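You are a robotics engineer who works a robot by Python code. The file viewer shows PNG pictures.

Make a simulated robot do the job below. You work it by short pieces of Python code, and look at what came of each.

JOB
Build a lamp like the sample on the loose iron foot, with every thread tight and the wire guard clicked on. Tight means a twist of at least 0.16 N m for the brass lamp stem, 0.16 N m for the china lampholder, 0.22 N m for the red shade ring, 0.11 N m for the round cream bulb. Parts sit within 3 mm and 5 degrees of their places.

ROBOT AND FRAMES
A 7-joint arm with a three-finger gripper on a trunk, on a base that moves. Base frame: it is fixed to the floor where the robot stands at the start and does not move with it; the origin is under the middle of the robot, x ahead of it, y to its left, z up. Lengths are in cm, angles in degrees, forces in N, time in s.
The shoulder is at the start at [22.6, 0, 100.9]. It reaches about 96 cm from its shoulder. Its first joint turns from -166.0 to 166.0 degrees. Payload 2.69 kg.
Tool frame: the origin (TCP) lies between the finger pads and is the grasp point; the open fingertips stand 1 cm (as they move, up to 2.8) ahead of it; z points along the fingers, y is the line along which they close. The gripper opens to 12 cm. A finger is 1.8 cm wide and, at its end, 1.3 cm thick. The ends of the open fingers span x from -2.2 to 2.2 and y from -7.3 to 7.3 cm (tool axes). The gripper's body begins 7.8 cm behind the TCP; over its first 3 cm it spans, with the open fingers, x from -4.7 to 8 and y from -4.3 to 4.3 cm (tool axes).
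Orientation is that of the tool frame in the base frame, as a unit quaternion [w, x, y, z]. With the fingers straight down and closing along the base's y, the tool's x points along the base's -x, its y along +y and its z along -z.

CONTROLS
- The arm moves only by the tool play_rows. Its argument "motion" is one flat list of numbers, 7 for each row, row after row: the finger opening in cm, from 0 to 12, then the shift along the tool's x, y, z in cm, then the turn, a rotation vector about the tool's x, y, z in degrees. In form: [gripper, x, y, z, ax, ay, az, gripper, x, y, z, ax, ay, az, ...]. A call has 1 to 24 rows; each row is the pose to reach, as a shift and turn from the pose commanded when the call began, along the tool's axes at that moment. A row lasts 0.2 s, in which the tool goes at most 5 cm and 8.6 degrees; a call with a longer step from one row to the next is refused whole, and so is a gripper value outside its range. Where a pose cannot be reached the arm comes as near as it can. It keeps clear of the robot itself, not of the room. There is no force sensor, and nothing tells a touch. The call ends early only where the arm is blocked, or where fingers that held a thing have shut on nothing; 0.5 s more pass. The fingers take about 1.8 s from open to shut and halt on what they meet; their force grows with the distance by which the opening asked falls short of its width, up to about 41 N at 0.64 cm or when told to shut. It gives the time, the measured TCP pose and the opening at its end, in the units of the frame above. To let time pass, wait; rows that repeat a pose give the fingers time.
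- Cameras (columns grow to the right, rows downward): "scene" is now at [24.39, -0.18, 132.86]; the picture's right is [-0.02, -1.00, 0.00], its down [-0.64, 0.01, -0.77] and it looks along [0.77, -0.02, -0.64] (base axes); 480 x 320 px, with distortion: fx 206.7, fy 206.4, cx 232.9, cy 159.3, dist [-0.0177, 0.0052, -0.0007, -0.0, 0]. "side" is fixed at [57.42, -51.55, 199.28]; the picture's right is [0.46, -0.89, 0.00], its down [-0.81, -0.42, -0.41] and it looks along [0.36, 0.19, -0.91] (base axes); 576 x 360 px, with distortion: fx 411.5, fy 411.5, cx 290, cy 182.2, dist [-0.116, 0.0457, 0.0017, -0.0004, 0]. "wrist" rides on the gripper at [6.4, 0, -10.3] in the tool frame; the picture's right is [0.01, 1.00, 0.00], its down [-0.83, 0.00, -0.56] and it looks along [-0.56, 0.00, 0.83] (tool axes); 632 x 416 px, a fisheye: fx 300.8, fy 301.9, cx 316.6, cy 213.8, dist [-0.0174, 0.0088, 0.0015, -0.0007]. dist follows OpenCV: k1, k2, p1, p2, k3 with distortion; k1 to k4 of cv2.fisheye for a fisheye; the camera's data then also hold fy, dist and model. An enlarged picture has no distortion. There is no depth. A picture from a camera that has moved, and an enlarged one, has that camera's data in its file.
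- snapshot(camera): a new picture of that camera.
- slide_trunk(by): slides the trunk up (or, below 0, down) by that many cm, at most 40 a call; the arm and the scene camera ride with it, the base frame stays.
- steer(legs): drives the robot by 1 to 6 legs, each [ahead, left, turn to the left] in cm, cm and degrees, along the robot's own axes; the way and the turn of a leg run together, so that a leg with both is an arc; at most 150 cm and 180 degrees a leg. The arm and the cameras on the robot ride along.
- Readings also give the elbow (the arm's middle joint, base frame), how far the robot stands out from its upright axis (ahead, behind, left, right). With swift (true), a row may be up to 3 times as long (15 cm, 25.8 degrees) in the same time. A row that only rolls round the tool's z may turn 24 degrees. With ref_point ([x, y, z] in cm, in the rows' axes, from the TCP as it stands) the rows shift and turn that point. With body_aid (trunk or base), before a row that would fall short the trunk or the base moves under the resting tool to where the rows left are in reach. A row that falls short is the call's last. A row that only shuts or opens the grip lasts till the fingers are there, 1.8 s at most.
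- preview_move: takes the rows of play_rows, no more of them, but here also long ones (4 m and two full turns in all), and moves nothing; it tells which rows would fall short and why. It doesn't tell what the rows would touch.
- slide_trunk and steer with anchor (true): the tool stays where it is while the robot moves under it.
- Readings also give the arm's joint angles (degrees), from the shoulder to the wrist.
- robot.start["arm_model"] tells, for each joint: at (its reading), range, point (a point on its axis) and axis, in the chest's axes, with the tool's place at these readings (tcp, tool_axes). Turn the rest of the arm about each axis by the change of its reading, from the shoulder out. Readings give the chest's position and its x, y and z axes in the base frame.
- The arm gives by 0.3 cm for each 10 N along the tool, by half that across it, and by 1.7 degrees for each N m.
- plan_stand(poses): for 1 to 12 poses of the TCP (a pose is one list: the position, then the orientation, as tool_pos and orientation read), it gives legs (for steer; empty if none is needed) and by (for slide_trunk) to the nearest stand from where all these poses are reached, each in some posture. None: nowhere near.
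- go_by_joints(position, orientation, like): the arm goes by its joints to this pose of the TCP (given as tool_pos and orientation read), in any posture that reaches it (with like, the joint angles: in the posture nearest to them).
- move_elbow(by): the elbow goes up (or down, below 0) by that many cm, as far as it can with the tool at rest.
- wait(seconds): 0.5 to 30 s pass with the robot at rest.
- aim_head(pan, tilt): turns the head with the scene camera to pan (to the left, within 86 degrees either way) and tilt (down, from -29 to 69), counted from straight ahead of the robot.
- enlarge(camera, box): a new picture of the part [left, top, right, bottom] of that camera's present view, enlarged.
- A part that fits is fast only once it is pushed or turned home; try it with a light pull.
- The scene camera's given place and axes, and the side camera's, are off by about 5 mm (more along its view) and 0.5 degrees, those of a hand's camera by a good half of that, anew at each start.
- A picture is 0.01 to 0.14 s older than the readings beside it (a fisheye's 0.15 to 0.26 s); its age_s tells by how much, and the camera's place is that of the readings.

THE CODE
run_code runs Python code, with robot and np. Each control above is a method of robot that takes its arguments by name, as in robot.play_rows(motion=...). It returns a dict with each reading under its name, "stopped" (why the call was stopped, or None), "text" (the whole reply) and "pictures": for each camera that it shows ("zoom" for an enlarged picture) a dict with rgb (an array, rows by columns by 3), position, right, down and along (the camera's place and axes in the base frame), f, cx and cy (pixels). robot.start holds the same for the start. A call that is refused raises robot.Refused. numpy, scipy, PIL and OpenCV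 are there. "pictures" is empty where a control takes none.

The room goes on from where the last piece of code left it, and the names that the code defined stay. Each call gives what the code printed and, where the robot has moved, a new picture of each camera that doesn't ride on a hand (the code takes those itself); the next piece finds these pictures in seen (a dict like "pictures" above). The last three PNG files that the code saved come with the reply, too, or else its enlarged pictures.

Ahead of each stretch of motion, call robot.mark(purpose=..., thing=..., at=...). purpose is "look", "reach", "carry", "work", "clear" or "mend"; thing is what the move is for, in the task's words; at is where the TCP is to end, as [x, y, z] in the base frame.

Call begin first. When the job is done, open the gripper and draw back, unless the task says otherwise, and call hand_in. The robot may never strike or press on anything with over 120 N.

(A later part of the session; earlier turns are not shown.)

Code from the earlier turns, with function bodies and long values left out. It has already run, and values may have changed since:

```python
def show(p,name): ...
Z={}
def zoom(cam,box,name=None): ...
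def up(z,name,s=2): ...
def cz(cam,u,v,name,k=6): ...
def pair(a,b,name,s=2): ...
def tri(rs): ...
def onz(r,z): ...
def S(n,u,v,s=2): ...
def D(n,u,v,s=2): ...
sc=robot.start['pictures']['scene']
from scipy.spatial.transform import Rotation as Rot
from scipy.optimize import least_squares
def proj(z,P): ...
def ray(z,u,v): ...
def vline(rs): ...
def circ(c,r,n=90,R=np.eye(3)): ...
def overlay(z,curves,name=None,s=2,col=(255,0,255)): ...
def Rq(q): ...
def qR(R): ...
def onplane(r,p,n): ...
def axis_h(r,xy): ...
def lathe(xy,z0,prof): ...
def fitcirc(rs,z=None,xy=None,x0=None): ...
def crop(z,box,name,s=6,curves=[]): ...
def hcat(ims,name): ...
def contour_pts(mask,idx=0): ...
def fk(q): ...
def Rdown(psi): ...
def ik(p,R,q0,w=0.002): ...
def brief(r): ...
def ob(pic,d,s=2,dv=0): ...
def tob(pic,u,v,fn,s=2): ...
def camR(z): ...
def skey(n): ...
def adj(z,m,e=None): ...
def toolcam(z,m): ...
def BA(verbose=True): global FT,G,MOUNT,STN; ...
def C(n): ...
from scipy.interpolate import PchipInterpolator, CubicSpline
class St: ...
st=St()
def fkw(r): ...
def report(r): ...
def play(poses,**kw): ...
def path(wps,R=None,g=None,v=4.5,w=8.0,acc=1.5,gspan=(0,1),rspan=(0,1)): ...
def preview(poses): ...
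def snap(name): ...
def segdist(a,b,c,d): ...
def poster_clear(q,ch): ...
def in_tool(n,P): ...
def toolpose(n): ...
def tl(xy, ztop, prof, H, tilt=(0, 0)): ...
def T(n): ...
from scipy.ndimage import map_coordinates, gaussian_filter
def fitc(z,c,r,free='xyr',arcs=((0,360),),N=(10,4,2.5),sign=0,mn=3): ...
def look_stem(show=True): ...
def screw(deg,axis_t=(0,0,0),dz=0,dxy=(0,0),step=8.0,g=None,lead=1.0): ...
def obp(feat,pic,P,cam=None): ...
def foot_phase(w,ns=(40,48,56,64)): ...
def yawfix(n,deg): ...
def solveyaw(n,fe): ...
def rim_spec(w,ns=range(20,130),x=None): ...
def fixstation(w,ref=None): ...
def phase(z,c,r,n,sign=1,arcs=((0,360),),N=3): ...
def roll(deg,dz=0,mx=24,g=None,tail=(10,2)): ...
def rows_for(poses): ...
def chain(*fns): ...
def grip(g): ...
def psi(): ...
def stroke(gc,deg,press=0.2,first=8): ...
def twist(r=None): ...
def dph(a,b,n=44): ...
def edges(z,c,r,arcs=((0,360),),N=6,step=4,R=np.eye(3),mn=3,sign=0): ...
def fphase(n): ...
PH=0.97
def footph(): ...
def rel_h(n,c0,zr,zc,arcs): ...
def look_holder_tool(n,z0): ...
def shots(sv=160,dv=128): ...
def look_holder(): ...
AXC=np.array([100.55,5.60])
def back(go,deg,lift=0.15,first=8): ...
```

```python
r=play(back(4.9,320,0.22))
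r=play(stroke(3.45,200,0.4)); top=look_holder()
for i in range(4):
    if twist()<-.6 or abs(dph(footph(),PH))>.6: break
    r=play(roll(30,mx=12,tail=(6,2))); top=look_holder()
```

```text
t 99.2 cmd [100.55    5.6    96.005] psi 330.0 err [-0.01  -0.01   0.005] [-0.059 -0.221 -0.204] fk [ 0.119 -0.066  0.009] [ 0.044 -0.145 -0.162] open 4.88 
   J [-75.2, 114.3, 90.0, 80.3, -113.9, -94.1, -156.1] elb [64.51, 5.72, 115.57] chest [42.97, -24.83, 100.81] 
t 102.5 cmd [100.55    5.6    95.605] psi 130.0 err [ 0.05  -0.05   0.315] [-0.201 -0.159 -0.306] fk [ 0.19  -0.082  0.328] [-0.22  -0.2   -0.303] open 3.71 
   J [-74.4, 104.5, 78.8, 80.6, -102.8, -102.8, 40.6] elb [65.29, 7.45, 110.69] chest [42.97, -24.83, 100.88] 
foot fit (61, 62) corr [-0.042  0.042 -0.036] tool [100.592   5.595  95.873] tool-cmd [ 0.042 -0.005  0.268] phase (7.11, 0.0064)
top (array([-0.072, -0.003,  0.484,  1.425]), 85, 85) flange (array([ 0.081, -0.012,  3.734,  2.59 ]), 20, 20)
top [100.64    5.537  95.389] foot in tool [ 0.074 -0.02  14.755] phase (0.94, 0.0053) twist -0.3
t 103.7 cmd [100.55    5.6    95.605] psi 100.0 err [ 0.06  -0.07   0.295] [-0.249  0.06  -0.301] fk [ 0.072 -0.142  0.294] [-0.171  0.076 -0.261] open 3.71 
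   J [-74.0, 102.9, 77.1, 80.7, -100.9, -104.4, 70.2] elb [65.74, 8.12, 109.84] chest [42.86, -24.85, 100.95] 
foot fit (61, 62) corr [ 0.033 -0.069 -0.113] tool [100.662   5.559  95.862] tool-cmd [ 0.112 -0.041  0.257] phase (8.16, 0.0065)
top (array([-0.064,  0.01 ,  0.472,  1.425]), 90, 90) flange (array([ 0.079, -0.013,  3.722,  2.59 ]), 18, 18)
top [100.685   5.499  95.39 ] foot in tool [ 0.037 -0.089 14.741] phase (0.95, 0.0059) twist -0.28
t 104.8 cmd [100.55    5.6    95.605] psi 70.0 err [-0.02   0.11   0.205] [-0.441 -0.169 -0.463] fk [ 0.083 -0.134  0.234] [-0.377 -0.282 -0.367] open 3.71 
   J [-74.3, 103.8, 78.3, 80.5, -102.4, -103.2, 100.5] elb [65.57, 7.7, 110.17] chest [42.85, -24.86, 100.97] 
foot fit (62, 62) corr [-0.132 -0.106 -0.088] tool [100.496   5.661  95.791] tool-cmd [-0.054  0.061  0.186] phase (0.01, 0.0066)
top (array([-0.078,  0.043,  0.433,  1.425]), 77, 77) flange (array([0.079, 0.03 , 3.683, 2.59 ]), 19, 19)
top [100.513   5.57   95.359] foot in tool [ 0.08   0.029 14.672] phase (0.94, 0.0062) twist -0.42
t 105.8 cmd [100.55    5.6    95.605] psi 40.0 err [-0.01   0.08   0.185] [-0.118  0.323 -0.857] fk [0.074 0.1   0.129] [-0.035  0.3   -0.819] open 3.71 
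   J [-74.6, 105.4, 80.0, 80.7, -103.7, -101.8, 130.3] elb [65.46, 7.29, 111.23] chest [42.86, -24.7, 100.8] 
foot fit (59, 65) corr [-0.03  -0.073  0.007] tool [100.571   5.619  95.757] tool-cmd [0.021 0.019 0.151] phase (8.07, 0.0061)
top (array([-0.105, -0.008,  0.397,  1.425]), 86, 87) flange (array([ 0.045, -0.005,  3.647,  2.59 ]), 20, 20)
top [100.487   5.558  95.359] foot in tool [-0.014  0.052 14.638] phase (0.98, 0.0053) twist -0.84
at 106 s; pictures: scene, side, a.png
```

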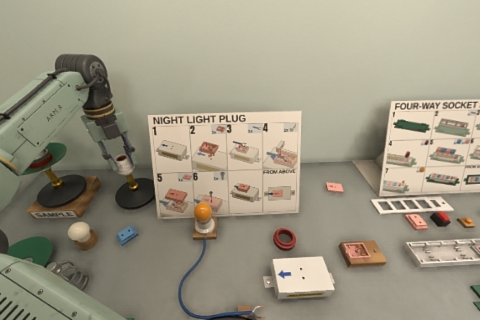

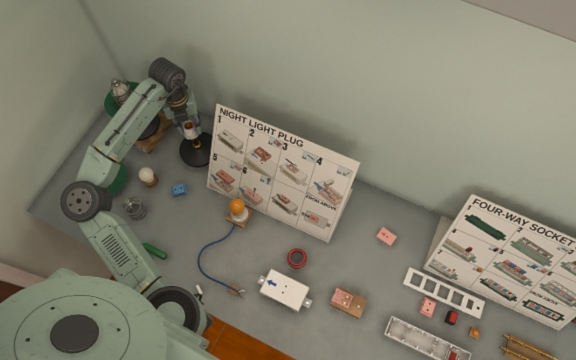

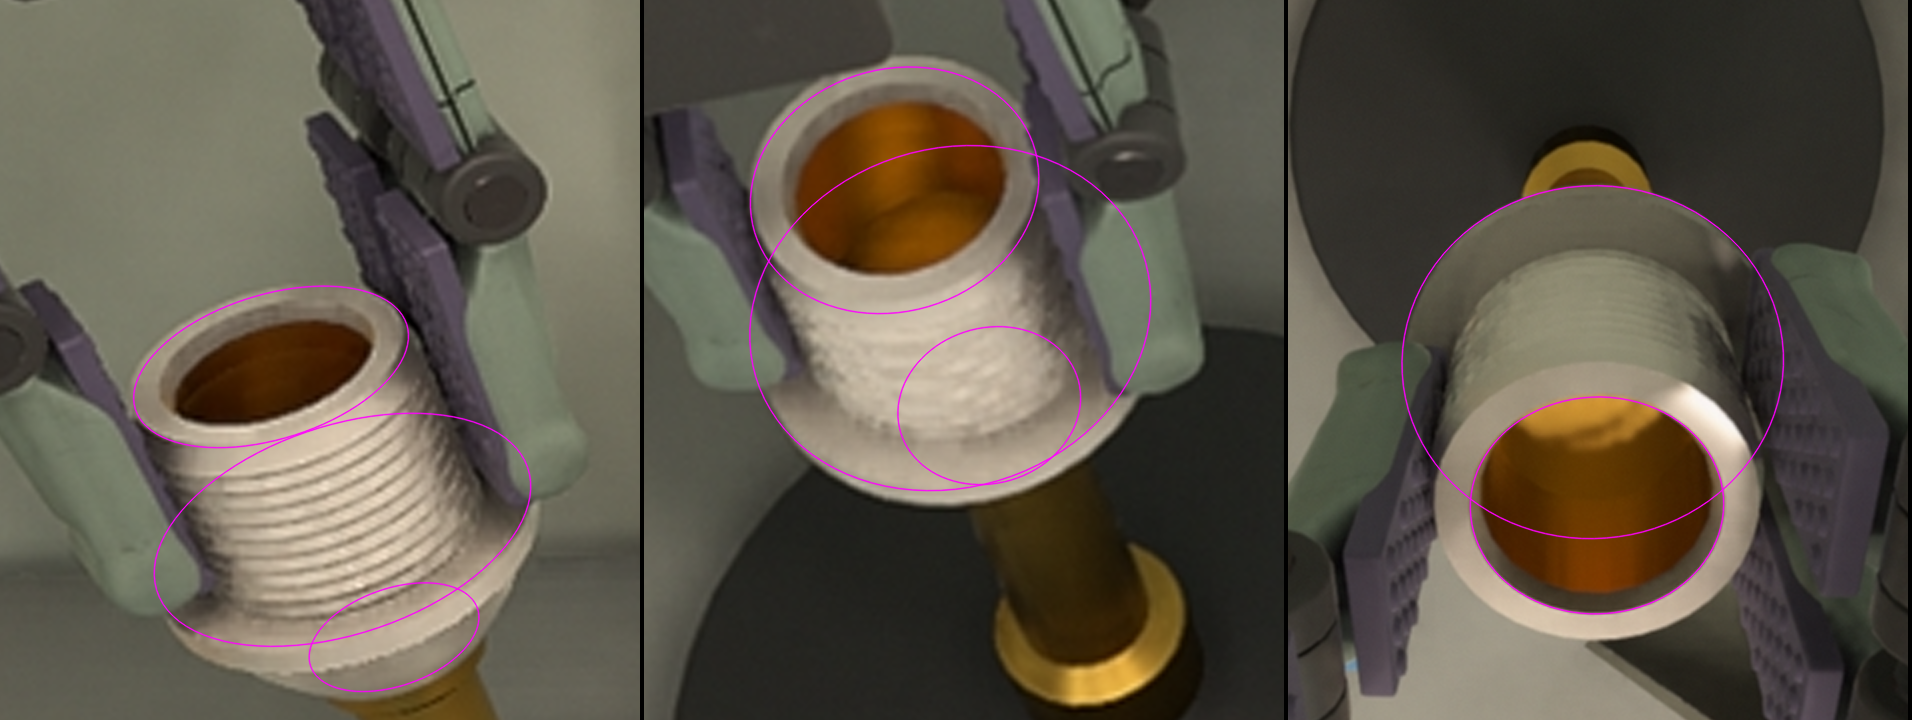

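```python
robot.mark(purpose='clear',thing='china lampholder',at=[100.3,5.6,100])
r=play(grip(5.0)); print('twist',twist())
SH=FT['shadehole'].copy(); print(SH)
GS=[.7,-.3,.6]
def multi(pics,c,r,sign,N=(5,2.5),free='xyzr'):
    x=np.r_[c,r].astype(float); idx=['xyzr'.index(k) for k in free]
    for n in N:
        RS=[]
        for p,arcs in pics:
            z=C(p) if isinstance(p,str) else p; E=edges(z,x[:3],x[3],arcs,n,sign=sign); RS+=[ray(z,*e) for e in E]
        O=np.array([a for a,b in RS]);Dv=np.array([b for a,b in RS])
        def f(p):
            y=x.copy();y[idx]=p;P=O+Dv*((y[2]-O[:,2])/Dv[:,2])[:,None]; return np.linalg.norm(P[:,:2]-y[:2],axis=1)-y[3]
        s=least_squares(f,x[idx],loss='soft_l1',f_scale=.03); x[idx]=s.x
    return x,np.median(np.abs(s.fun)),len(RS)
def far(p,c,w=100):
    d=np.array(c)-C(p)['position']; a=np.degrees(np.arctan2(d[1],d[0])); return [(a-w,a+w)]
def near(p,c,w=80):
    d=C(p)['position']-np.array(c); a=np.degrees(np.arctan2(d[1],d[0])); return [(a-w,a+w)]
PS=['w1_b','w_shade0','s_shade','s1_shade','d_shade2']
rim=multi([(p,far(p,SH,110)) for p in PS],SH+[0,0,1.6],7,GS); print('rim top',rim)
print('rim bottom',multi([(p,near(p,SH,70)) for p in PS],rim[0][:3]-[0,0,.2],rim[0][3],GS,free='z'))
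print('hole bottom',multi([(p,far(p,SH,80)) for p in PS],SH-[0,0,.1],2.08,-1,N=(3,2)),multi([(p,far(p,SH,80)) for p in PS],np.r_[rim[0][:2],SH[2]-.1],2.08,-1,N=(3,2),free='zr'))
print('hole top',multi([(p,near(p,SH,80)) for p in PS],SH+[0,0,.1],2.08,-1,N=(3,2)),multi([(p,near(p,SH,80)) for p in PS],np.r_[rim[0][:2],SH[2]+.1],2.08,-1,N=(3,2),free='zr'))
def Rside(H,al,pair_down=True):
    h=np.array([np.cos(np.radians(H)),np.sin(np.radians(H)),0]);a=np.radians(al);z=h*np.cos(a)-np.array([0,0,np.sin(a)]);y=-h*np.sin(a)-np.array([0,0,np.cos(a)])
    y=y if pair_down else -y; return np.c_[np.cross(y,z),y,z]
ch=np.array([42.87,-24.75,100.92])
for pd in (True,False):
  for Hh in (-15,0,20,40):
    R=Rside(Hh,33,pd); h=R[:,2]*[1,1,0]; h/=np.linalg.norm(h); q=np.array(st.r['joint angles']); q[6]=-100 if pd else 80
    for c in (np.array([100.6,5.6,93.6]),np.array([77.8,26.7,81.3])):
        q,e=ik(c-7*h-2*R[:,2]-ch,R,q); P=fk(q)[2]+ch; print(pd,Hh,q.round(0),round(e,2),'elb',P[3].round(0),'wr',P[5].round(0))
z=zoom('wrist',[215,140,285,215],'w_tip'); 
s=cz('scene',25,158,'s_samp2',5)
im=C('s1_shade')['rgb'].astype(float); im=np.clip((gaussian_filter(im[...,1],1)-70)*8,0,255).astype(np.uint8); z2=dict(C('s1_shade'));z2['rgb']=np.dstack([im]*3)
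im=C('d_shade2')['rgb'].astype(float); im=np.clip((gaussian_filter(im[...,1],1)-70)*8,0,255).astype(np.uint8); z3=dict(C('d_shade2'));z3['rgb']=np.dstack([im]*3)
hcat([overlay(z2,[circ(np.r_[rim[0][:2],80],4.0)]),crop(z3,[130,30,440,330],None,2,[circ(np.r_[rim[0][:2],80],4.0)])],'a.png'); up(s,'b.png'); up(z,'c.png',1)
```

```text
t 106.6 cmd [100.55    5.6    95.605] psi 40.0 err [-0.01   0.09  -0.025] [ 0.068  0.147 -0.24 ] fk [ 0.095  0.115 -0.044] [-0.095  0.274 -0.15 ] open 4.96 
   J [-74.7, 105.2, 80.0, 80.9, -103.6, -101.7, 130.9] elb [65.4, 7.68, 110.92] chest [42.91, -24.68, 100.8] 
twist -0.19505999459900064
[77.84  26.711 79.908]
rim top (array([77.849, 26.713, 81.453,  6.907]), np.float64(0.013079768166395667), 244)
rim bottom (array([77.849, 26.713, 81.652,  6.907]), np.float64(0.02020288538200532), 72)
hole bottom (array([77.847, 26.704, 79.715,  2.008]), np.float64(0.011559990019874511), 198) (array([77.849, 26.713, 79.712,  2.006]), np.float64(0.012599966154234199), 197)
hole top (array([77.859, 26.712, 79.979,  2.032]), np.float64(0.010287161083150531), 196) (array([77.849, 26.713, 79.989,  2.034]), np.float64(0.010577968162986284), 195)
True -15 [-112.   66.   63.  118.  -95.  -69.  -74.] 0.0 elb [43.  8. 88.] wr [ 73.  13. 108.]
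True -15 [-126.   59.   58.   82. -106.  -91.  -25.] 0.0 elb [37.  3. 84.] wr [50. 34. 95.]
True 0 [-115.   68.   66.  130.  -78.  -66.  -99.] 0.0 elb [41.  7. 89.] wr [ 72.   6. 108.]
True 0 [-136.   52.   61.  100.  -97.  -82.  -42.] 0.0 elb [34. -2. 80.] wr [49. 27. 95.]
True 20 [-108.   69.   68.  142.  -52.  -79. -133.] 0.0 elb [45.  9. 89.] wr [ 74.  -4. 108.]
True 20 [-146.   44.   68.  120.  -77.  -74.  -66.] 0.0 elb [33. -8. 76.] wr [51. 17. 95.]
True 40 [ -93.   80.   73.  143.  -40. -100. -164.] 0.0 elb [54. 11. 96.] wr [ 79. -13. 108.]
True 40 [-154.   75.   95.  135.  -51.  -45. -120.] 0.0 elb [23. -6. 91.] wr [56.  8. 95.]
False -15 [-112.   66.   63.  118.  -95.  -69.  106.] 0.0 elb [43.  8. 88.] wr [ 73.  13. 108.]
False -15 [-126.   59.   58.   82. -106.  -91.  155.] 0.0 elb [37.  3. 84.] wr [50. 34. 95.]
False 0 [-115.   68.   66.  130.  -78.  -66.   81.] 0.0 elb [41.  7. 89.] wr [ 72.   6. 108.]
False 0 [-136.   52.   61.  100.  -97.  -82.  138.] 0.0 elb [34. -2. 80.] wr [49. 27. 95.]
False 20 [-108.   69.   68.  142.  -52.  -79.   47.] 0.0 elb [45.  9. 89.] wr [ 74.  -4. 108.]
False 20 [-146.   44.   68.  120.  -77.  -74.  114.] 0.0 elb [33. -8. 76.] wr [51. 17. 95.]
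False 40 [ -93.   80.   73.  143.  -40. -100.   16.] 0.0 elb [54. 11. 96.] wr [ 79. -13. 108.]
False 40 [-154.   75.   95.  135.  -51.  -45.   60.] 0.0 elb [23. -6. 91.] wr [56.  8. 95.]
at 107 s; pictures: scene, side, a.png, b.png, c.png
```

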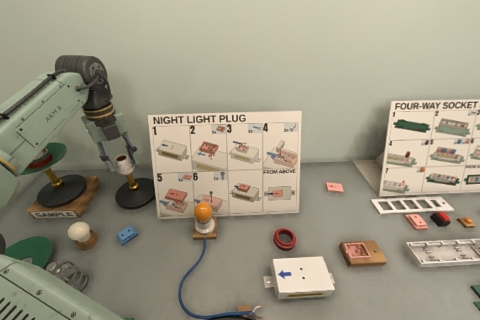

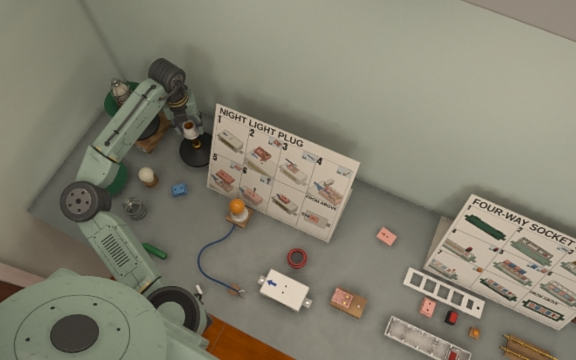

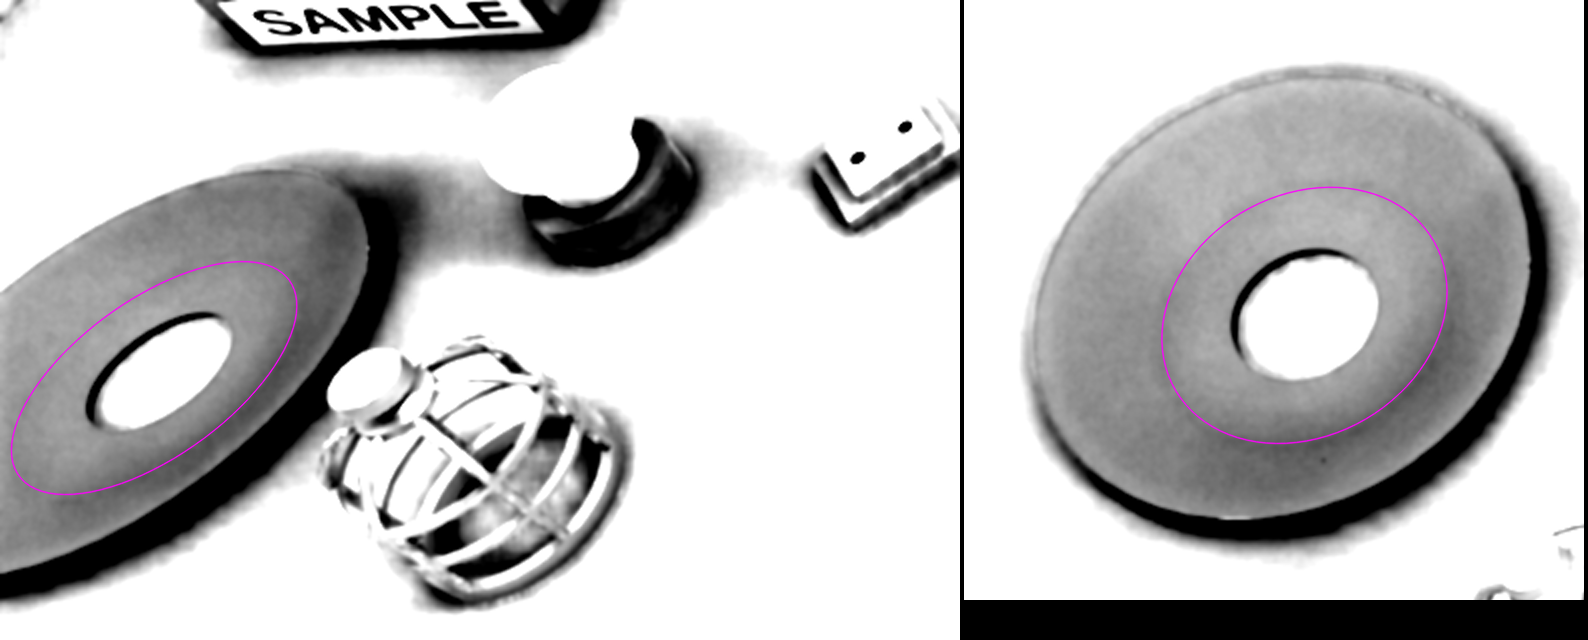

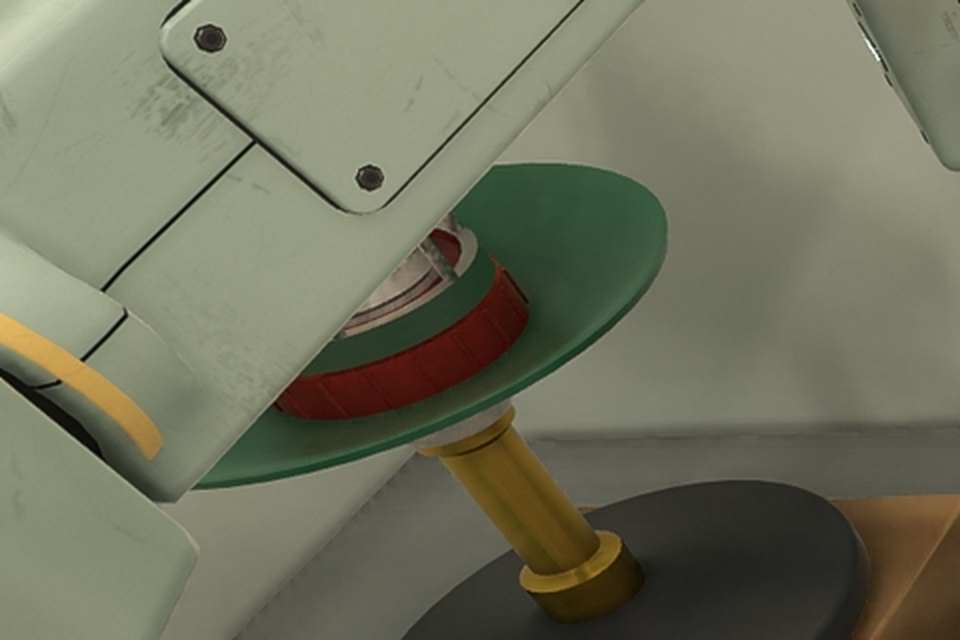

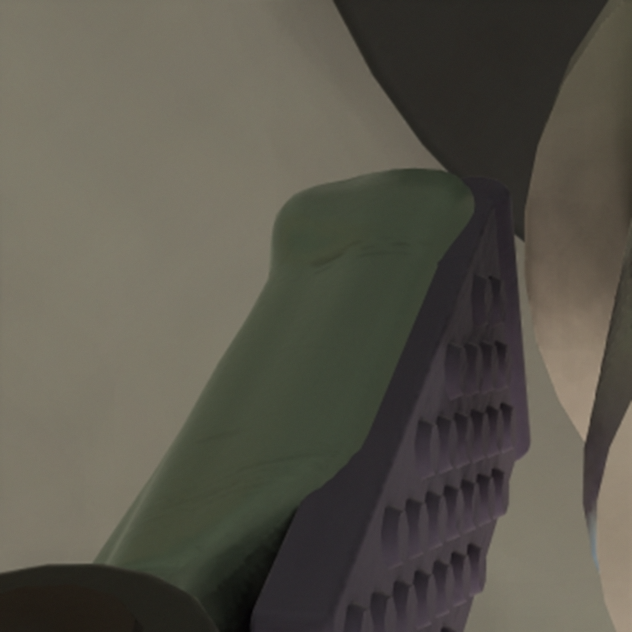

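```python
def pathf(wps,Rf,g=None,v=4.5,w=8.3,acc=1.5,gspan=(0,1)):
    P=np.array([st.p]+[np.array(a,float) for a in wps]); g=st.g if g is None else g
    d=np.r_[0,np.cumsum(np.maximum(np.linalg.norm(np.diff(P,axis=0),axis=1),1e-6))]
    sp=PchipInterpolator(d/d[-1],P); u=np.linspace(0,1,400); X=sp(u); L=np.r_[0,np.cumsum(np.linalg.norm(np.diff(X,axis=0),axis=1)+1e-9)]; s=L/L[-1]
    RR=Rot.from_matrix(np.array([Rf(a) for a in s])); da=np.degrees((RR[:-1].inv()*RR[1:]).magnitude())
    cost=np.r_[0,np.cumsum(np.maximum(np.diff(L)/v,da/w))]; Tt=cost[-1]; a=min(acc/v,1); n=1
    while True:
        k=np.arange(n); steps=np.minimum(1,np.minimum((k+1)*a,(n-k-.4)*a))
        if steps.sum()>=Tt: break
        n+=1
    c=np.cumsum(steps)/steps.sum()*Tt; uu=np.interp(c,cost,u); ss=np.interp(c,cost,s)
    return [(st.g+(g-st.g)*fr(b,gspan),sp(a_),Rf(b)) for a_,b in zip(uu,ss)]
fr=lambda s,sp_: float(np.clip((s-sp_[0])/(sp_[1]-sp_[0]),0,1))
def tiltR(beta,H=0): return Rot.from_rotvec(np.radians(beta)*np.array([np.sin(np.radians(H)),-np.cos(np.radians(H)),0])).as_matrix()
def simarm(ps,q=None,every=2):
    q=np.array(st.r['joint angles']) if q is None else q
    for i,(g,p,R) in enumerate(ps):
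        q,e=ik(np.array(p)-ch,R,q); P=fk(q)[2]+ch
        if i%every==0 or i==len(ps)-1: print(i,np.round(p,1),'q',q.round(0),'e %.2f'%e,'elb',P[3].round(0),'wr',P[5].round(0))
    return q
AL=32; Rs=Rside(0,AL); print(np.abs(tiltR(90-AL)@Rdown(270)-Rs).max())
RIM=np.array([77.85-6.91,26.71,81.2])   # lower edge of the rim, near side
pre=RIM-Rs[:,2]*(2.55+2.5)-Rs[:,1]*0.5
ps=pathf([[100.3,5.7,99.6],[92,8,101.5],[78,16,99],[66.5,25,91],pre],lambda s:tiltR((90-AL)*fr(s,(.25,.92)))@Rdown(40+230*fr(s,(0,.88))),g=2.0,gspan=(.3,.9),acc=2.2)
print(len(ps),pre); qe=simarm(ps); r=preview(ps)
```

```text
1.8369701987210294e-16
32 [66.922 26.71  84.3  ]
0 [100.5   5.6  96.4] q [ -74.  106.   80.   80. -104. -102.  127.] e 0.00 elb [ 65.   7. 111.] wr [101.   6. 120.]
2 [100.2   5.7  99.7] q [ -74.  109.   79.   77. -107. -104.  113.] e 0.00 elb [ 65.   7. 114.] wr [100.   6. 123.]
4 [ 97.2   6.5 100.9] q [ -79.  111.   78.   81. -110. -104.   97.] e 0.00 elb [ 62.   7. 115.] wr [ 97.   6. 124.]
6 [ 94.    7.3 101.4] q [ -85.  113.   78.   86. -113. -103.   81.] e 0.00 elb [ 59.   8. 116.] wr [ 94.   7. 125.]
8 [ 90.9   8.4 101.5] q [ -92.  114.   77.   91. -115. -100.   66.] e 0.00 elb [ 55.   8. 116.] wr [ 90.   8. 125.]
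10 [ 88.    9.8 101.2] q [-101.  114.   75.   97. -116.  -95.   53.] e 0.00 elb [ 50.   8. 116.] wr [ 85.  10. 125.]
12 [ 85.2  11.3 100.8] q [-109.  112.   73.  102. -116.  -89.   41.] e 0.00 elb [ 46.   7. 116.] wr [ 81.  11. 124.]
14 [ 82.6  13.  100.3] q [-116.  111.   72.  105. -117.  -84.   29.] e 0.00 elb [ 41.   7. 115.] wr [ 76.  13. 123.]
16 [80.  14.7 99.6] q [-123.  108.   72.  108. -117.  -79.   18.] e 0.00 elb [ 37.   5. 113.] wr [ 71.  15. 121.]
18 [77.4 16.4 98.8] q [-129.  106.   72.  109. -118.  -75.    9.] e 0.00 elb [ 34.   4. 112.] wr [ 67.  16. 120.]
20 [74.8 18.1 97.9] q [-135.  103.   73.  110. -120.  -71.   -1.] e 0.00 elb [ 31.   2. 110.] wr [ 62.  18. 118.]
22 [72.3 19.7 96.8] q [-140.  100.   75.  110. -122.  -67.   -9.] e 0.00 elb [ 28.   1. 108.] wr [ 58.  20. 115.]
24 [69.9 21.4 95.5] q [-144.   97.   77.  109. -125.  -64.  -17.] e 0.00 elb [ 26.  -1. 106.] wr [ 54.  21. 113.]
26 [67.8 23.1 93.8] q [-146.   94.   80.  107. -129.  -62.  -24.] e 0.00 elb [ 25.  -2. 104.] wr [ 50.  23. 110.]
28 [66.5 24.8 91.4] q [-148.   91.   84.  104. -132.  -59.  -32.] e 0.00 elb [ 24.  -3. 102.] wr [ 48.  25. 106.]
30 [66.7 26.5 85.6] q [-147.   83.   89.  100. -132.  -56.  -29.] e 0.00 elb [25. -2. 97.] wr [47. 27. 98.]
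31 [66.9 26.7 84.3] q [-146.   82.   89.   99. -131.  -56.  -28.] e 0.00 elb [25. -2. 96.] wr [47. 27. 97.]
every row is in reach
at 107 s; pictures: scene, side
```

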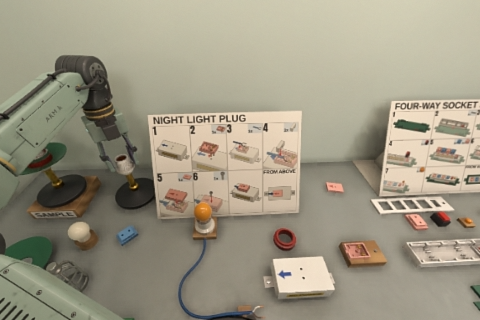

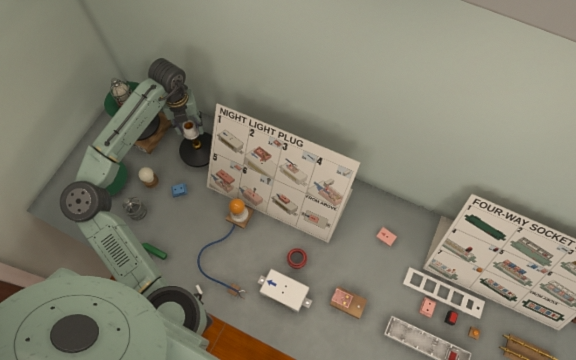

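```python
robot.mark(purpose='reach',thing='green shade',at=(RIM-Rs[:,2]*1.6).tolist())
r=play(ps)
cz('wrist',316,165,'w60',2.0); cz('side',107,190,'d60',4); up(Z['d60'],'b.png')
SHC=np.array([77.849,26.713,79.71])
shade=[(0,2.02),(0.28,2.02),(1.74,6.91),(1.49,6.91)]
overlay(C('w60'),lathe(SHC,SHC[2],shade),'a.png',2);
```

```text
t 112.9 cmd [71.107 20.581 96.175] psi 233.6 err [-0.077 -0.001 -0.225] [ 0.029 -0.051 -0.029] fk [-0.029  0.03  -0.206] [-0.075 -0.126 -0.113] open 2.95 
   J [-118.0, 60.9, 38.4, 109.6, -89.5, -107.8, -25.7] elb [39.45, 5.19, 85.5] chest [42.85, -24.73, 100.8] 
t 115.3 cmd [66.922 26.71  84.3  ] psi 270.0 err [ 0.178 -0.03   0.09 ] [ 0.023 -0.102  0.149] fk [ 0.147 -0.076 -0.123] [-0.017 -0.055  0.201] open 1.88 
   J [-111.5, 37.2, 19.9, 99.7, -78.7, -107.5, -41.2] elb [45.09, -1.75, 74.32] chest [42.85, -24.72, 100.76]
at 115 s; pictures: scene, side, b.png, a.png
```

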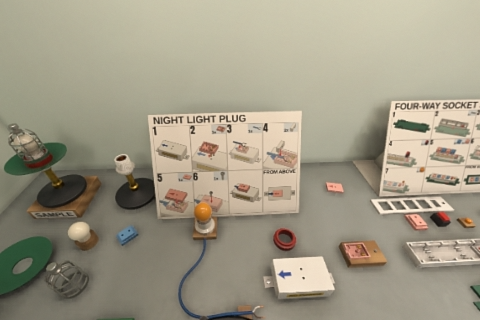

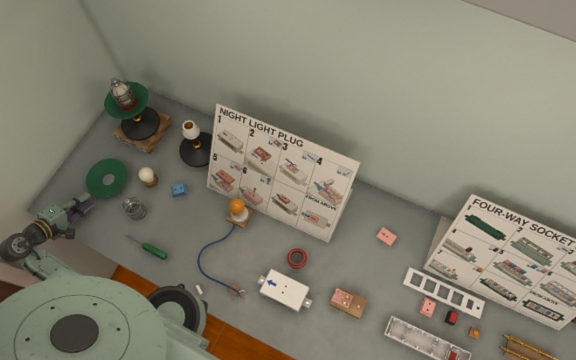

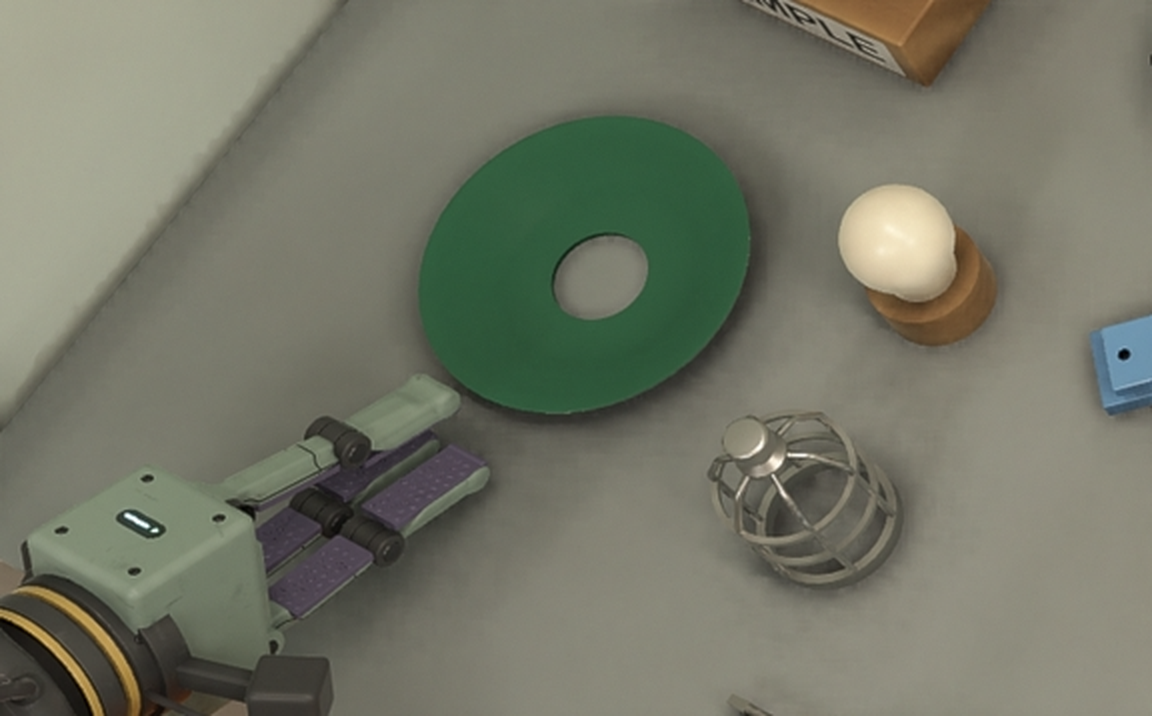

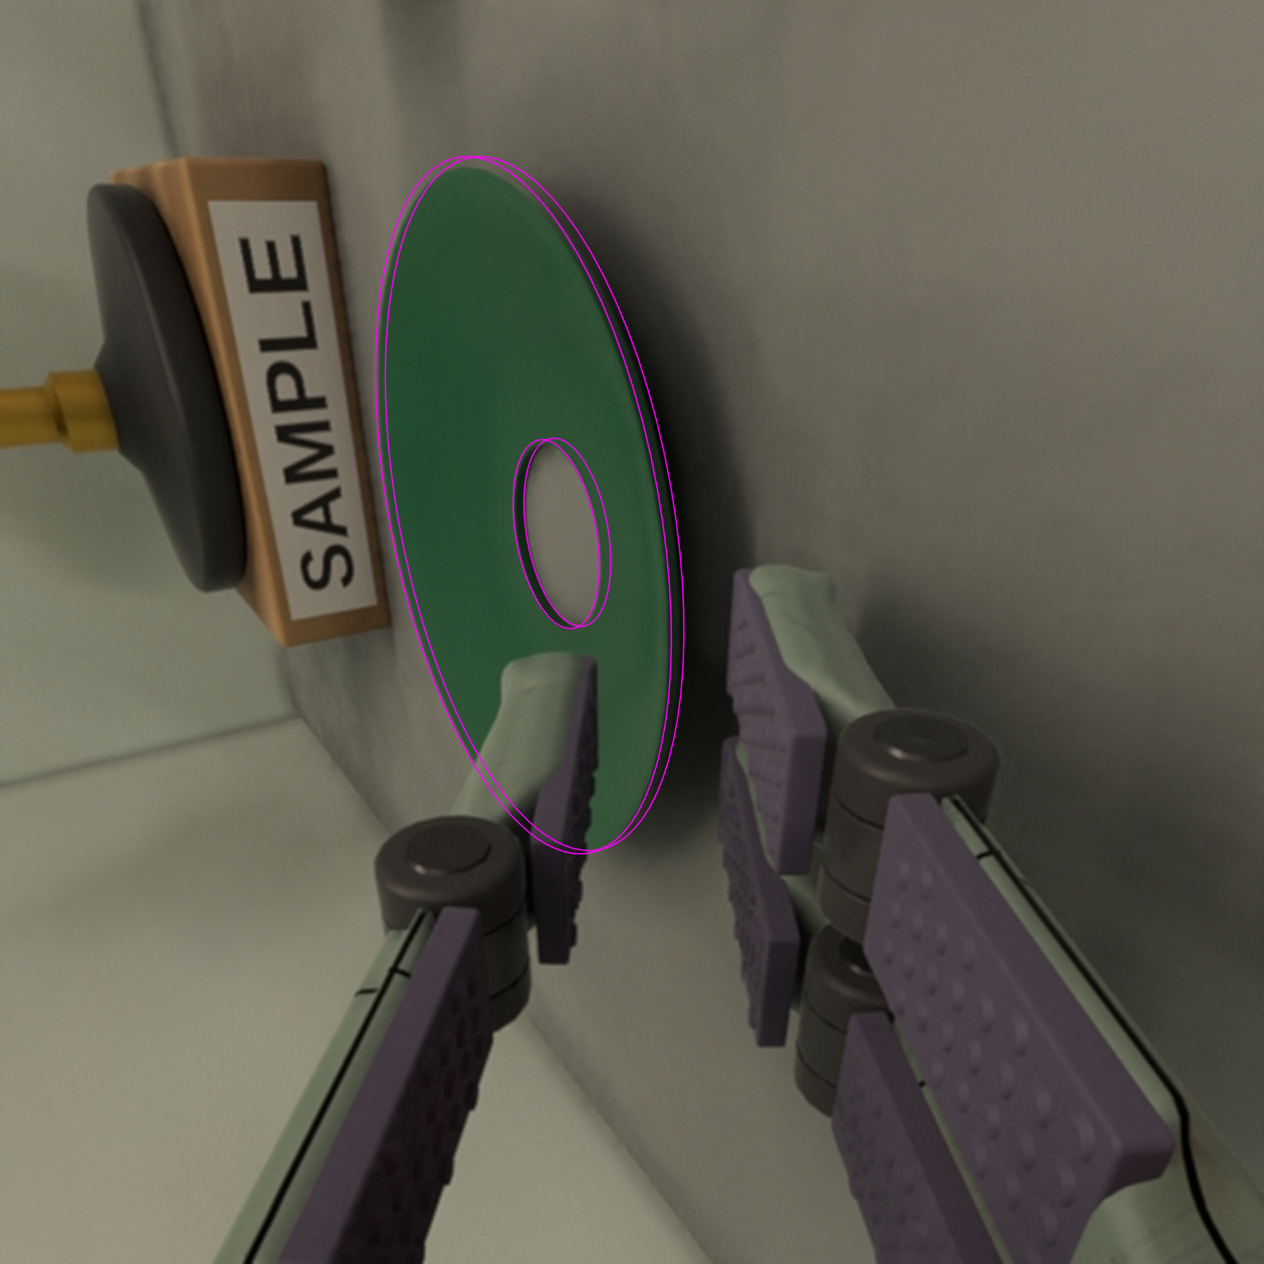

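```python
print('replay'); simarm(ps[24:],np.array([-118.0,60.9,38.4,109.6,-89.5,-107.8,-25.7]),4)
for n,uv in [('s_scene0',[(72,233),(150,230.5),(240,227.3)])]:
    Z[n]=sc; print([onz(ray(C(n),*a),79.71) for a in uv])
print([onz(ray(C('w0'),u/2,v/2),79.71) for u,v in [(890,246),(600,236),(300,260),(50,308)]])
def swivel(q,p,R,ez):
    def f(x):
        pp,RR,P=fk(x); return np.r_[pp+ch-p,30*Rot.from_matrix(RR@R.T).as_rotvec(),P[3][2]+ch[2]-ez]
    return least_squares(f,q).x
q=np.array(st.r['joint angles'])
g1=RIM-Rs[:,2]*1.6-Rs[:,1]*.8; g2=g1+np.array([100.6-77.85,5.6-26.71,17])
test=chain(lambda:path([g1],v=2),lambda:path([g1+[0,0,6],g1+[4,-3,15],g2+[-6,4,.5],g2]))
for ez in [74.3,82,88]:
    qq=swivel(q,st.p,st.R,ez); print('elbow z',ez,qq.round(0),fk(qq)[2][3]+ch); simarm(test,qq,2)
```

```text
replay
0 [69.9 21.4 95.5] q [-119.   59.   38.  109.  -90. -107.  -30.] e 0.00 elb [39.  4. 85.] wr [ 54.  21. 113.]
4 [66.5 24.8 91.4] q [-123.   50.   35.  104.  -90. -103.  -48.] e 0.00 elb [38.  1. 80.] wr [ 48.  25. 106.]
7 [66.9 26.7 84.3] q [-124.   42.   37.   99.  -87.  -99.  -42.] e 0.00 elb [40. -2. 76.] wr [47. 27. 97.]
[array([56.372, 44.275, 79.71 ]), array([56.736, 22.442, 79.71 ]), array([57.159, -3.127, 79.71 ])]
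[array([56.21 , 44.047, 79.71 ]), array([56.538, 27.119, 79.71 ]), array([57.014,  8.23 , 79.71 ]), array([ 57.758, -20.517,  79.71 ])]
elbow z 74.3 [-112.   37.   20.   99.  -79. -108.  -41.] [45.005 -1.559 74.3  ]
0 [68.  26.7 83.8] q [-111.   37.   20.  100.  -78. -107.  -41.] e 0.00 elb [45. -2. 74.] wr [48. 27. 96.]
2 [70.  26.7 82.7] q [-109.   36.   21.  100.  -76. -105.  -41.] e 0.00 elb [46. -2. 74.] wr [50. 27. 95.]
4 [70.  26.7 86.8] q [-109.   40.   20.  100.  -79. -106.  -46.] e 0.00 elb [46. -0. 75.] wr [50. 27. 99.]
6 [71.6 25.6 94.6] q [-106.   48.   19.  102.  -82. -107.  -56.] e 0.00 elb [46.  3. 79.] wr [ 52.  26. 107.]
8 [76.5 21.1 98.7] q [-102.   50.   20.  110.  -82. -105.  -67.] e 0.00 elb [48.  5. 80.] wr [ 57.  21. 111.]
10 [81.6 14.9 99.9] q [ -97.   49.   22.  120.  -80. -104.  -78.] e 0.00 elb [50.  4. 80.] wr [ 62.  15. 112.]
12 [ 87.3   9.1 100.2] q [ -92.   49.   26.  127.  -74. -101.  -88.] e 0.00 elb [54.  4. 80.] wr [ 67.   9. 113.]
14 [92.1  6.  99.8] q [-86.  49.  30. 128. -68. -99. -93.] e 0.00 elb [56.  4. 80.] wr [ 72.   6. 112.]
15 [92.8  5.6 99.7] q [-86.  49.  31. 128. -67. -98. -93.] e 0.00 elb [57.  4. 80.] wr [ 73.   6. 112.]
elbow z 82 [-140.   56.   63.   99. -102.  -80.  -41.] [31.549 -2.484 82.   ]
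0 [68.  26.7 83.8] q [-139.   55.   64.  100. -102.  -79.  -41.] e 0.00 elb [32. -2. 82.] wr [48. 27. 96.]
2 [70.  26.7 82.7] q [-137.   55.   65.  100. -100.  -78.  -42.] e 0.00 elb [33. -2. 81.] wr [50. 27. 95.]
4 [70.  26.7 86.8] q [-136.   58.   62.  100. -102.  -78.  -45.] e 0.00 elb [32. -1. 83.] wr [50. 27. 99.]
6 [71.6 25.6 94.6] q [-133.   66.   57.  102. -106.  -79.  -54.] e 0.00 elb [32.  2. 88.] wr [ 52.  26. 107.]
8 [76.5 21.1 98.7] q [-130.   69.   57.  110. -105.  -75.  -65.] e 0.00 elb [33.  4. 90.] wr [ 57.  21. 111.]
10 [81.6 14.9 99.9] q [-127.   71.   58.  120. -100.  -70.  -78.] e 0.00 elb [34.  5. 91.] wr [ 62.  15. 112.]
12 [ 87.3   9.1 100.2] q [-121.   74.   60.  127.  -92.  -65.  -92.] e 0.00 elb [37.  7. 93.] wr [ 67.   9. 113.]
14 [92.1  6.  99.8] q [-115.   76.   62.  128.  -85.  -63. -101.] e 0.00 elb [41.  9. 94.] wr [ 72.   6. 112.]
15 [92.8  5.6 99.7] q [-114.   77.   63.  128.  -84.  -63. -102.] e 0.00 elb [42.  9. 94.] wr [ 73.   6. 112.]
elbow z 88 [-145.   68.   76.   99. -114.  -68.  -37.] [27.474 -2.469 88.   ]
0 [68.  26.7 83.8] q [-144.   67.   77.  100. -113.  -67.  -37.] e 0.00 elb [28. -2. 88.] wr [48. 27. 96.]
2 [70.  26.7 82.7] q [-142.   67.   78.  100. -112.  -65.  -38.] e 0.00 elb [29. -1. 87.] wr [50. 27. 95.]
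4 [70.  26.7 86.8] q [-141.   70.   75.  100. -114.  -66.  -41.] e 0.00 elb [28. -1. 90.] wr [50. 27. 99.]
6 [71.6 25.6 94.6] q [-139.   77.   70.  102. -118.  -67.  -49.] e 0.00 elb [29.  1. 94.] wr [ 52.  26. 107.]
8 [76.5 21.1 98.7] q [-136.   82.   68.  110. -117.  -62.  -60.] e 0.00 elb [29.  2. 97.] wr [ 57.  21. 111.]
10 [81.6 14.9 99.9] q [-135.   85.   69.  120. -112.  -54.  -73.] e 0.00 elb [30.  3. 99.] wr [ 62.  15. 112.]
12 [ 87.3   9.1 100.2] q [-129.   91.   71.  127. -104.  -47.  -89.] e 0.00 elb [ 33.   5. 103.] wr [ 67.   9. 113.]
14 [92.1  6.  99.8] q [-122.   95.   73.  128.  -95.  -42. -101.] e 0.00 elb [ 37.   7. 105.] wr [ 72.   6. 112.]
15 [92.8  5.6 99.7] q [-121.   96.   74.  128.  -94.  -42. -103.] e 0.00 elb [ 37.   8. 106.] wr [ 73.   6. 112.]
at 115 s; pictures: none, as the robot has not moved
```

```python
def shade_on_table(n,hole=True):
    z=C(n); x=np.array(SHC,float)
    items=[(1.743,6.907,far(n,SHC,95),GS,8)]+([(0.0,2.007,far(n,SHC,75),-1,4),(0.275,2.033,near(n,SHC,75),-1,4)] if hole else [])
    for it in range(3):
        D_=[(h,r_,np.array([ray(z,*e)[1] for e in edges(z,x+[0,0,h],r_,arcs,N if it==0 else 2.5,sign=sg)])) for h,r_,arcs,sg,N in items]; o=z['position']
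        def f(x): return np.concatenate([np.linalg.norm((o+Dv*((x[2]+h-o[2])/Dv[:,2])[:,None])[:,:2]-x[:2],axis=1)-r_ for h,r_,Dv in D_])
        s=least_squares(f,x,loss='cauchy',f_scale=.03); x=s.x
    print('shade',x,(np.abs(s.fun)<.05).sum(),len(s.fun),'rim low edge in tool',in_tool(n,x+[-6.91,0,1.49]),'tool if shade unmoved',toolpose(n)[0]+SHC-x-st.p); return x
x=shade_on_table('w60'); crop(C('w60'),[170,60,440,440],'a.png',3,lathe(x,x[2],shade));
```

```text
shade [78.016 26.839 79.598] 112 112 rim low edge in tool [-0.151  0.407  5.106] tool if shade unmoved [-0.093 -0.168 -0.042]
at 115 s; pictures: a.png
```

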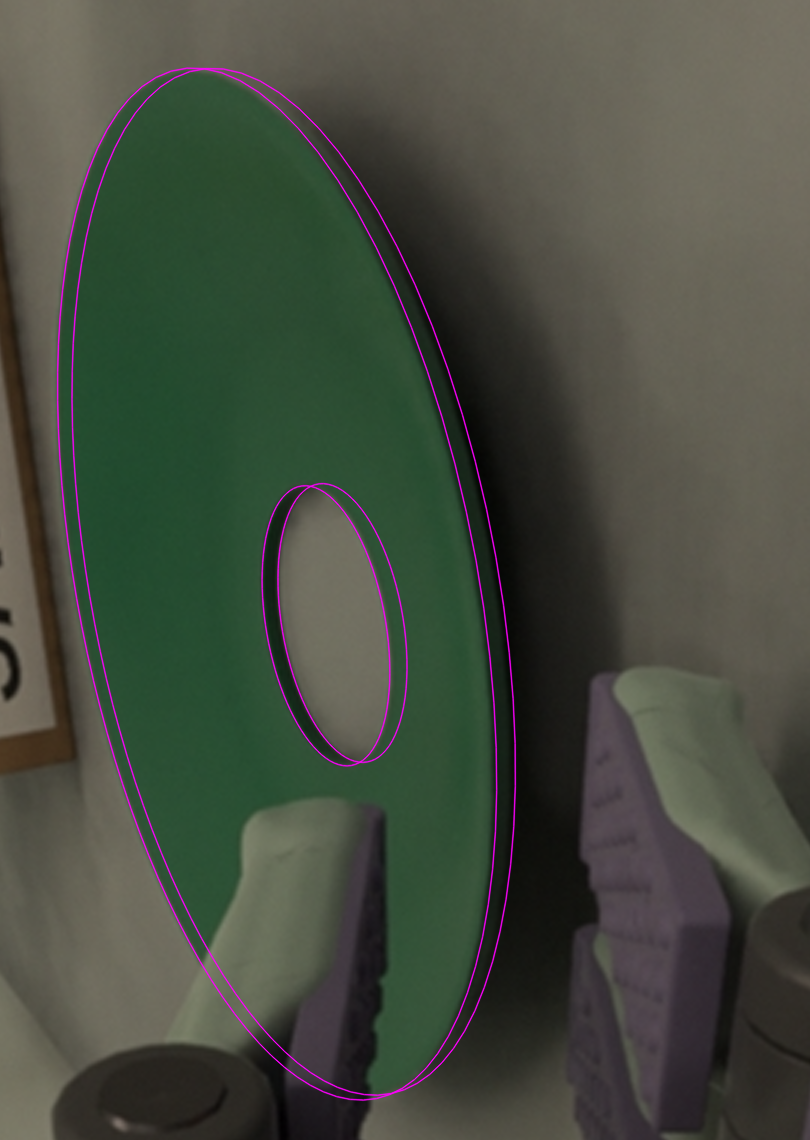

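```python
tgt=st.p+st.R@np.array([-.15,-.40,3.5])
r=play(path([st.p+st.R@np.array([-.14,-.36,2.2]),tgt],v=1.3,acc=.5))
cz('wrist',316,165,'w61',2.0); x=shade_on_table('w61',False)
z=cz('wrist',335,170,'w61_t',6)
hcat([crop(C('w61'),[170,60,500,520],None,2,lathe(x,x[2],shade)),overlay(z,[],None,2)],'a.png')
```

```text
t 116.7 cmd [70.102 26.86  82.785] psi 270.0 err [-0.202  0.05   0.265] [-0.048 -0.095  0.331] fk [-0.225  0.035  0.104] [-0.085 -0.13   0.198] open 1.79 
   J [-112.9, 37.0, 26.1, 99.4, -78.5, -102.3, -41.4] elb [44.88, -1.95, 74.15] chest [42.81, -24.74, 100.82] 
shade [78.013 26.758 79.994] 36 37 rim low edge in tool [0.148 0.683 1.918] tool if shade unmoved [-0.428 -0.016  0.015]
at 117 s; pictures: scene, side, a.png
```

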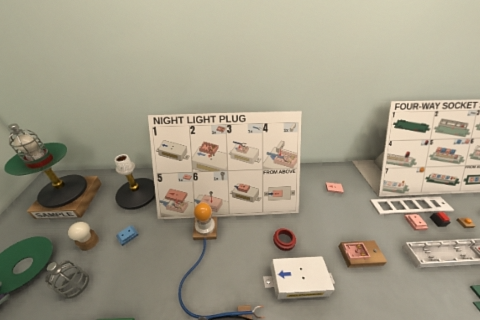

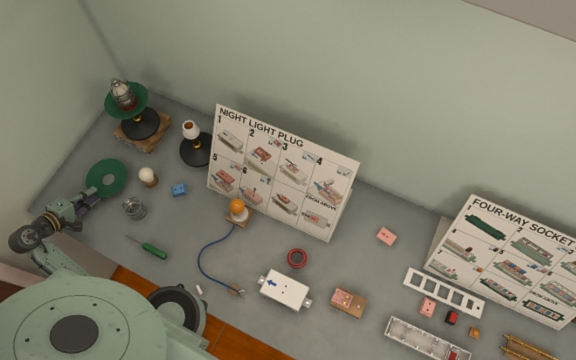

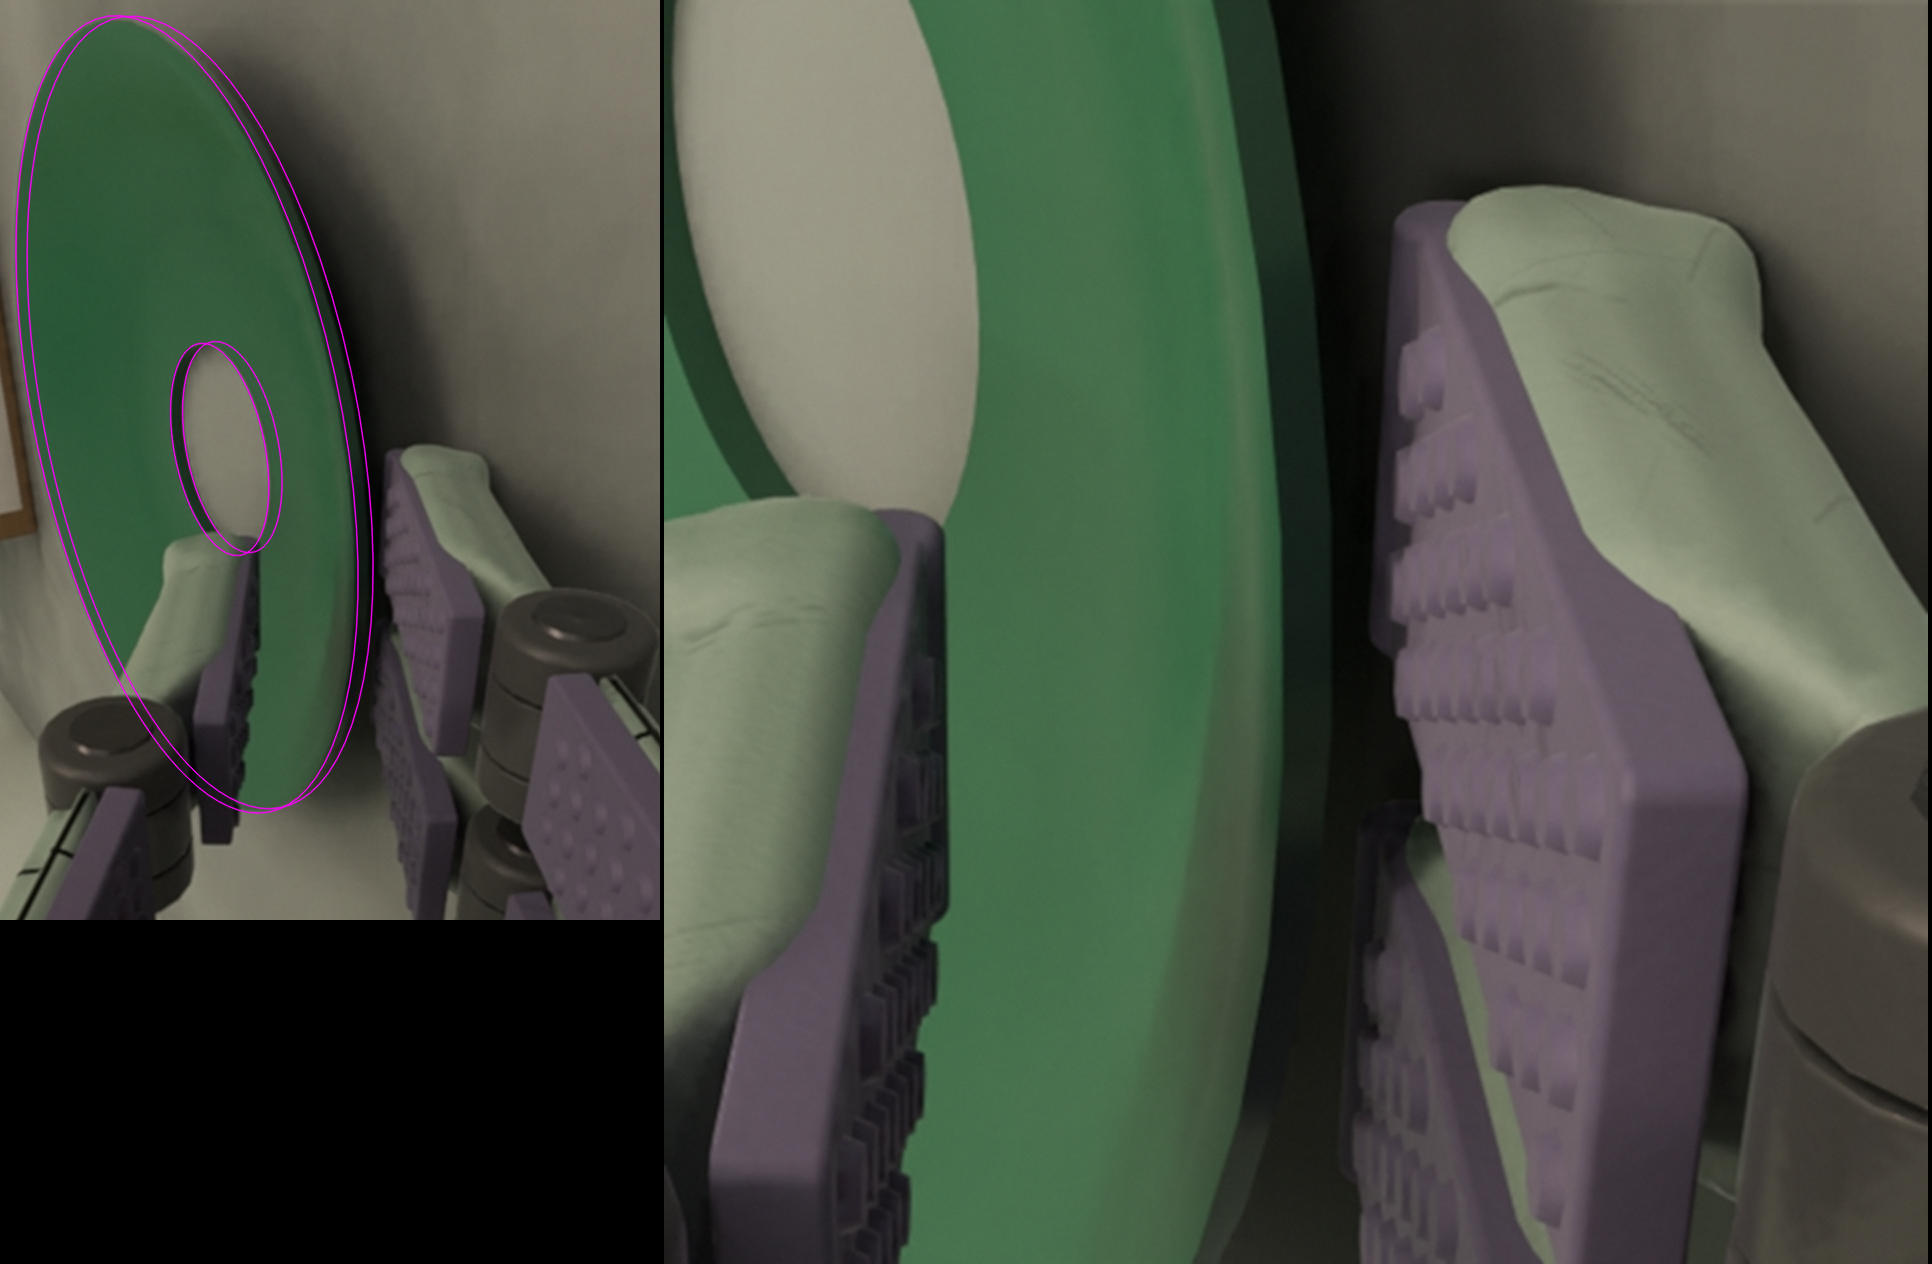

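```python
p1=st.p+[0.05,0,.2]; p2=p1+[.12,0,0.02]
r=play([(st.g,p1,st.R),(st.g,p2,st.R)])
cz('wrist',316,165,'w62',2.0); x=shade_on_table('w62',False)
rt=in_tool('w62',x+[-6.91,0,1.49])
if rt[2]<1.8:
    r=play(grip(0))
cz('wrist',316,165,'w63',2.0); z=cz('wrist',335,170,'w63_t',6)
hcat([crop(C('w63'),[170,60,500,520],None,2),overlay(z,[],None,2)],'a.png')
```

```text
t 117.5 cmd [70.272 26.86  83.005] psi 270.0 err [-0.172 -0.04   0.215] [-0.048 -0.032  0.11 ] fk [-0.13   0.07   0.005] [-0.168 -0.114  0.093] open 1.79 
   J [-112.6, 37.2, 26.1, 99.4, -78.4, -102.2, -41.8] elb [44.98, -1.86, 73.74] chest [42.83, -24.73, 100.8] 
shade [76.894 26.306 79.965] 3 4 rim low edge in tool [0.585 1.59  0.873] tool if shade unmoved [0.767 0.43  0.009]
t 118.5 cmd [70.272 26.86  83.005] psi 270.0 err [-0.082  0.15  -0.015] [-0.158 -0.142  0.079] fk [ 0.045  0.047 -0.107] [-0.191 -0.04   0.069] open 0.34 
   J [-112.5, 37.1, 26.2, 99.4, -78.3, -102.1, -41.8] elb [44.79, -1.63, 73.93] chest [42.85, -24.72, 100.8]
at 119 s; pictures: scene, side, a.png
```

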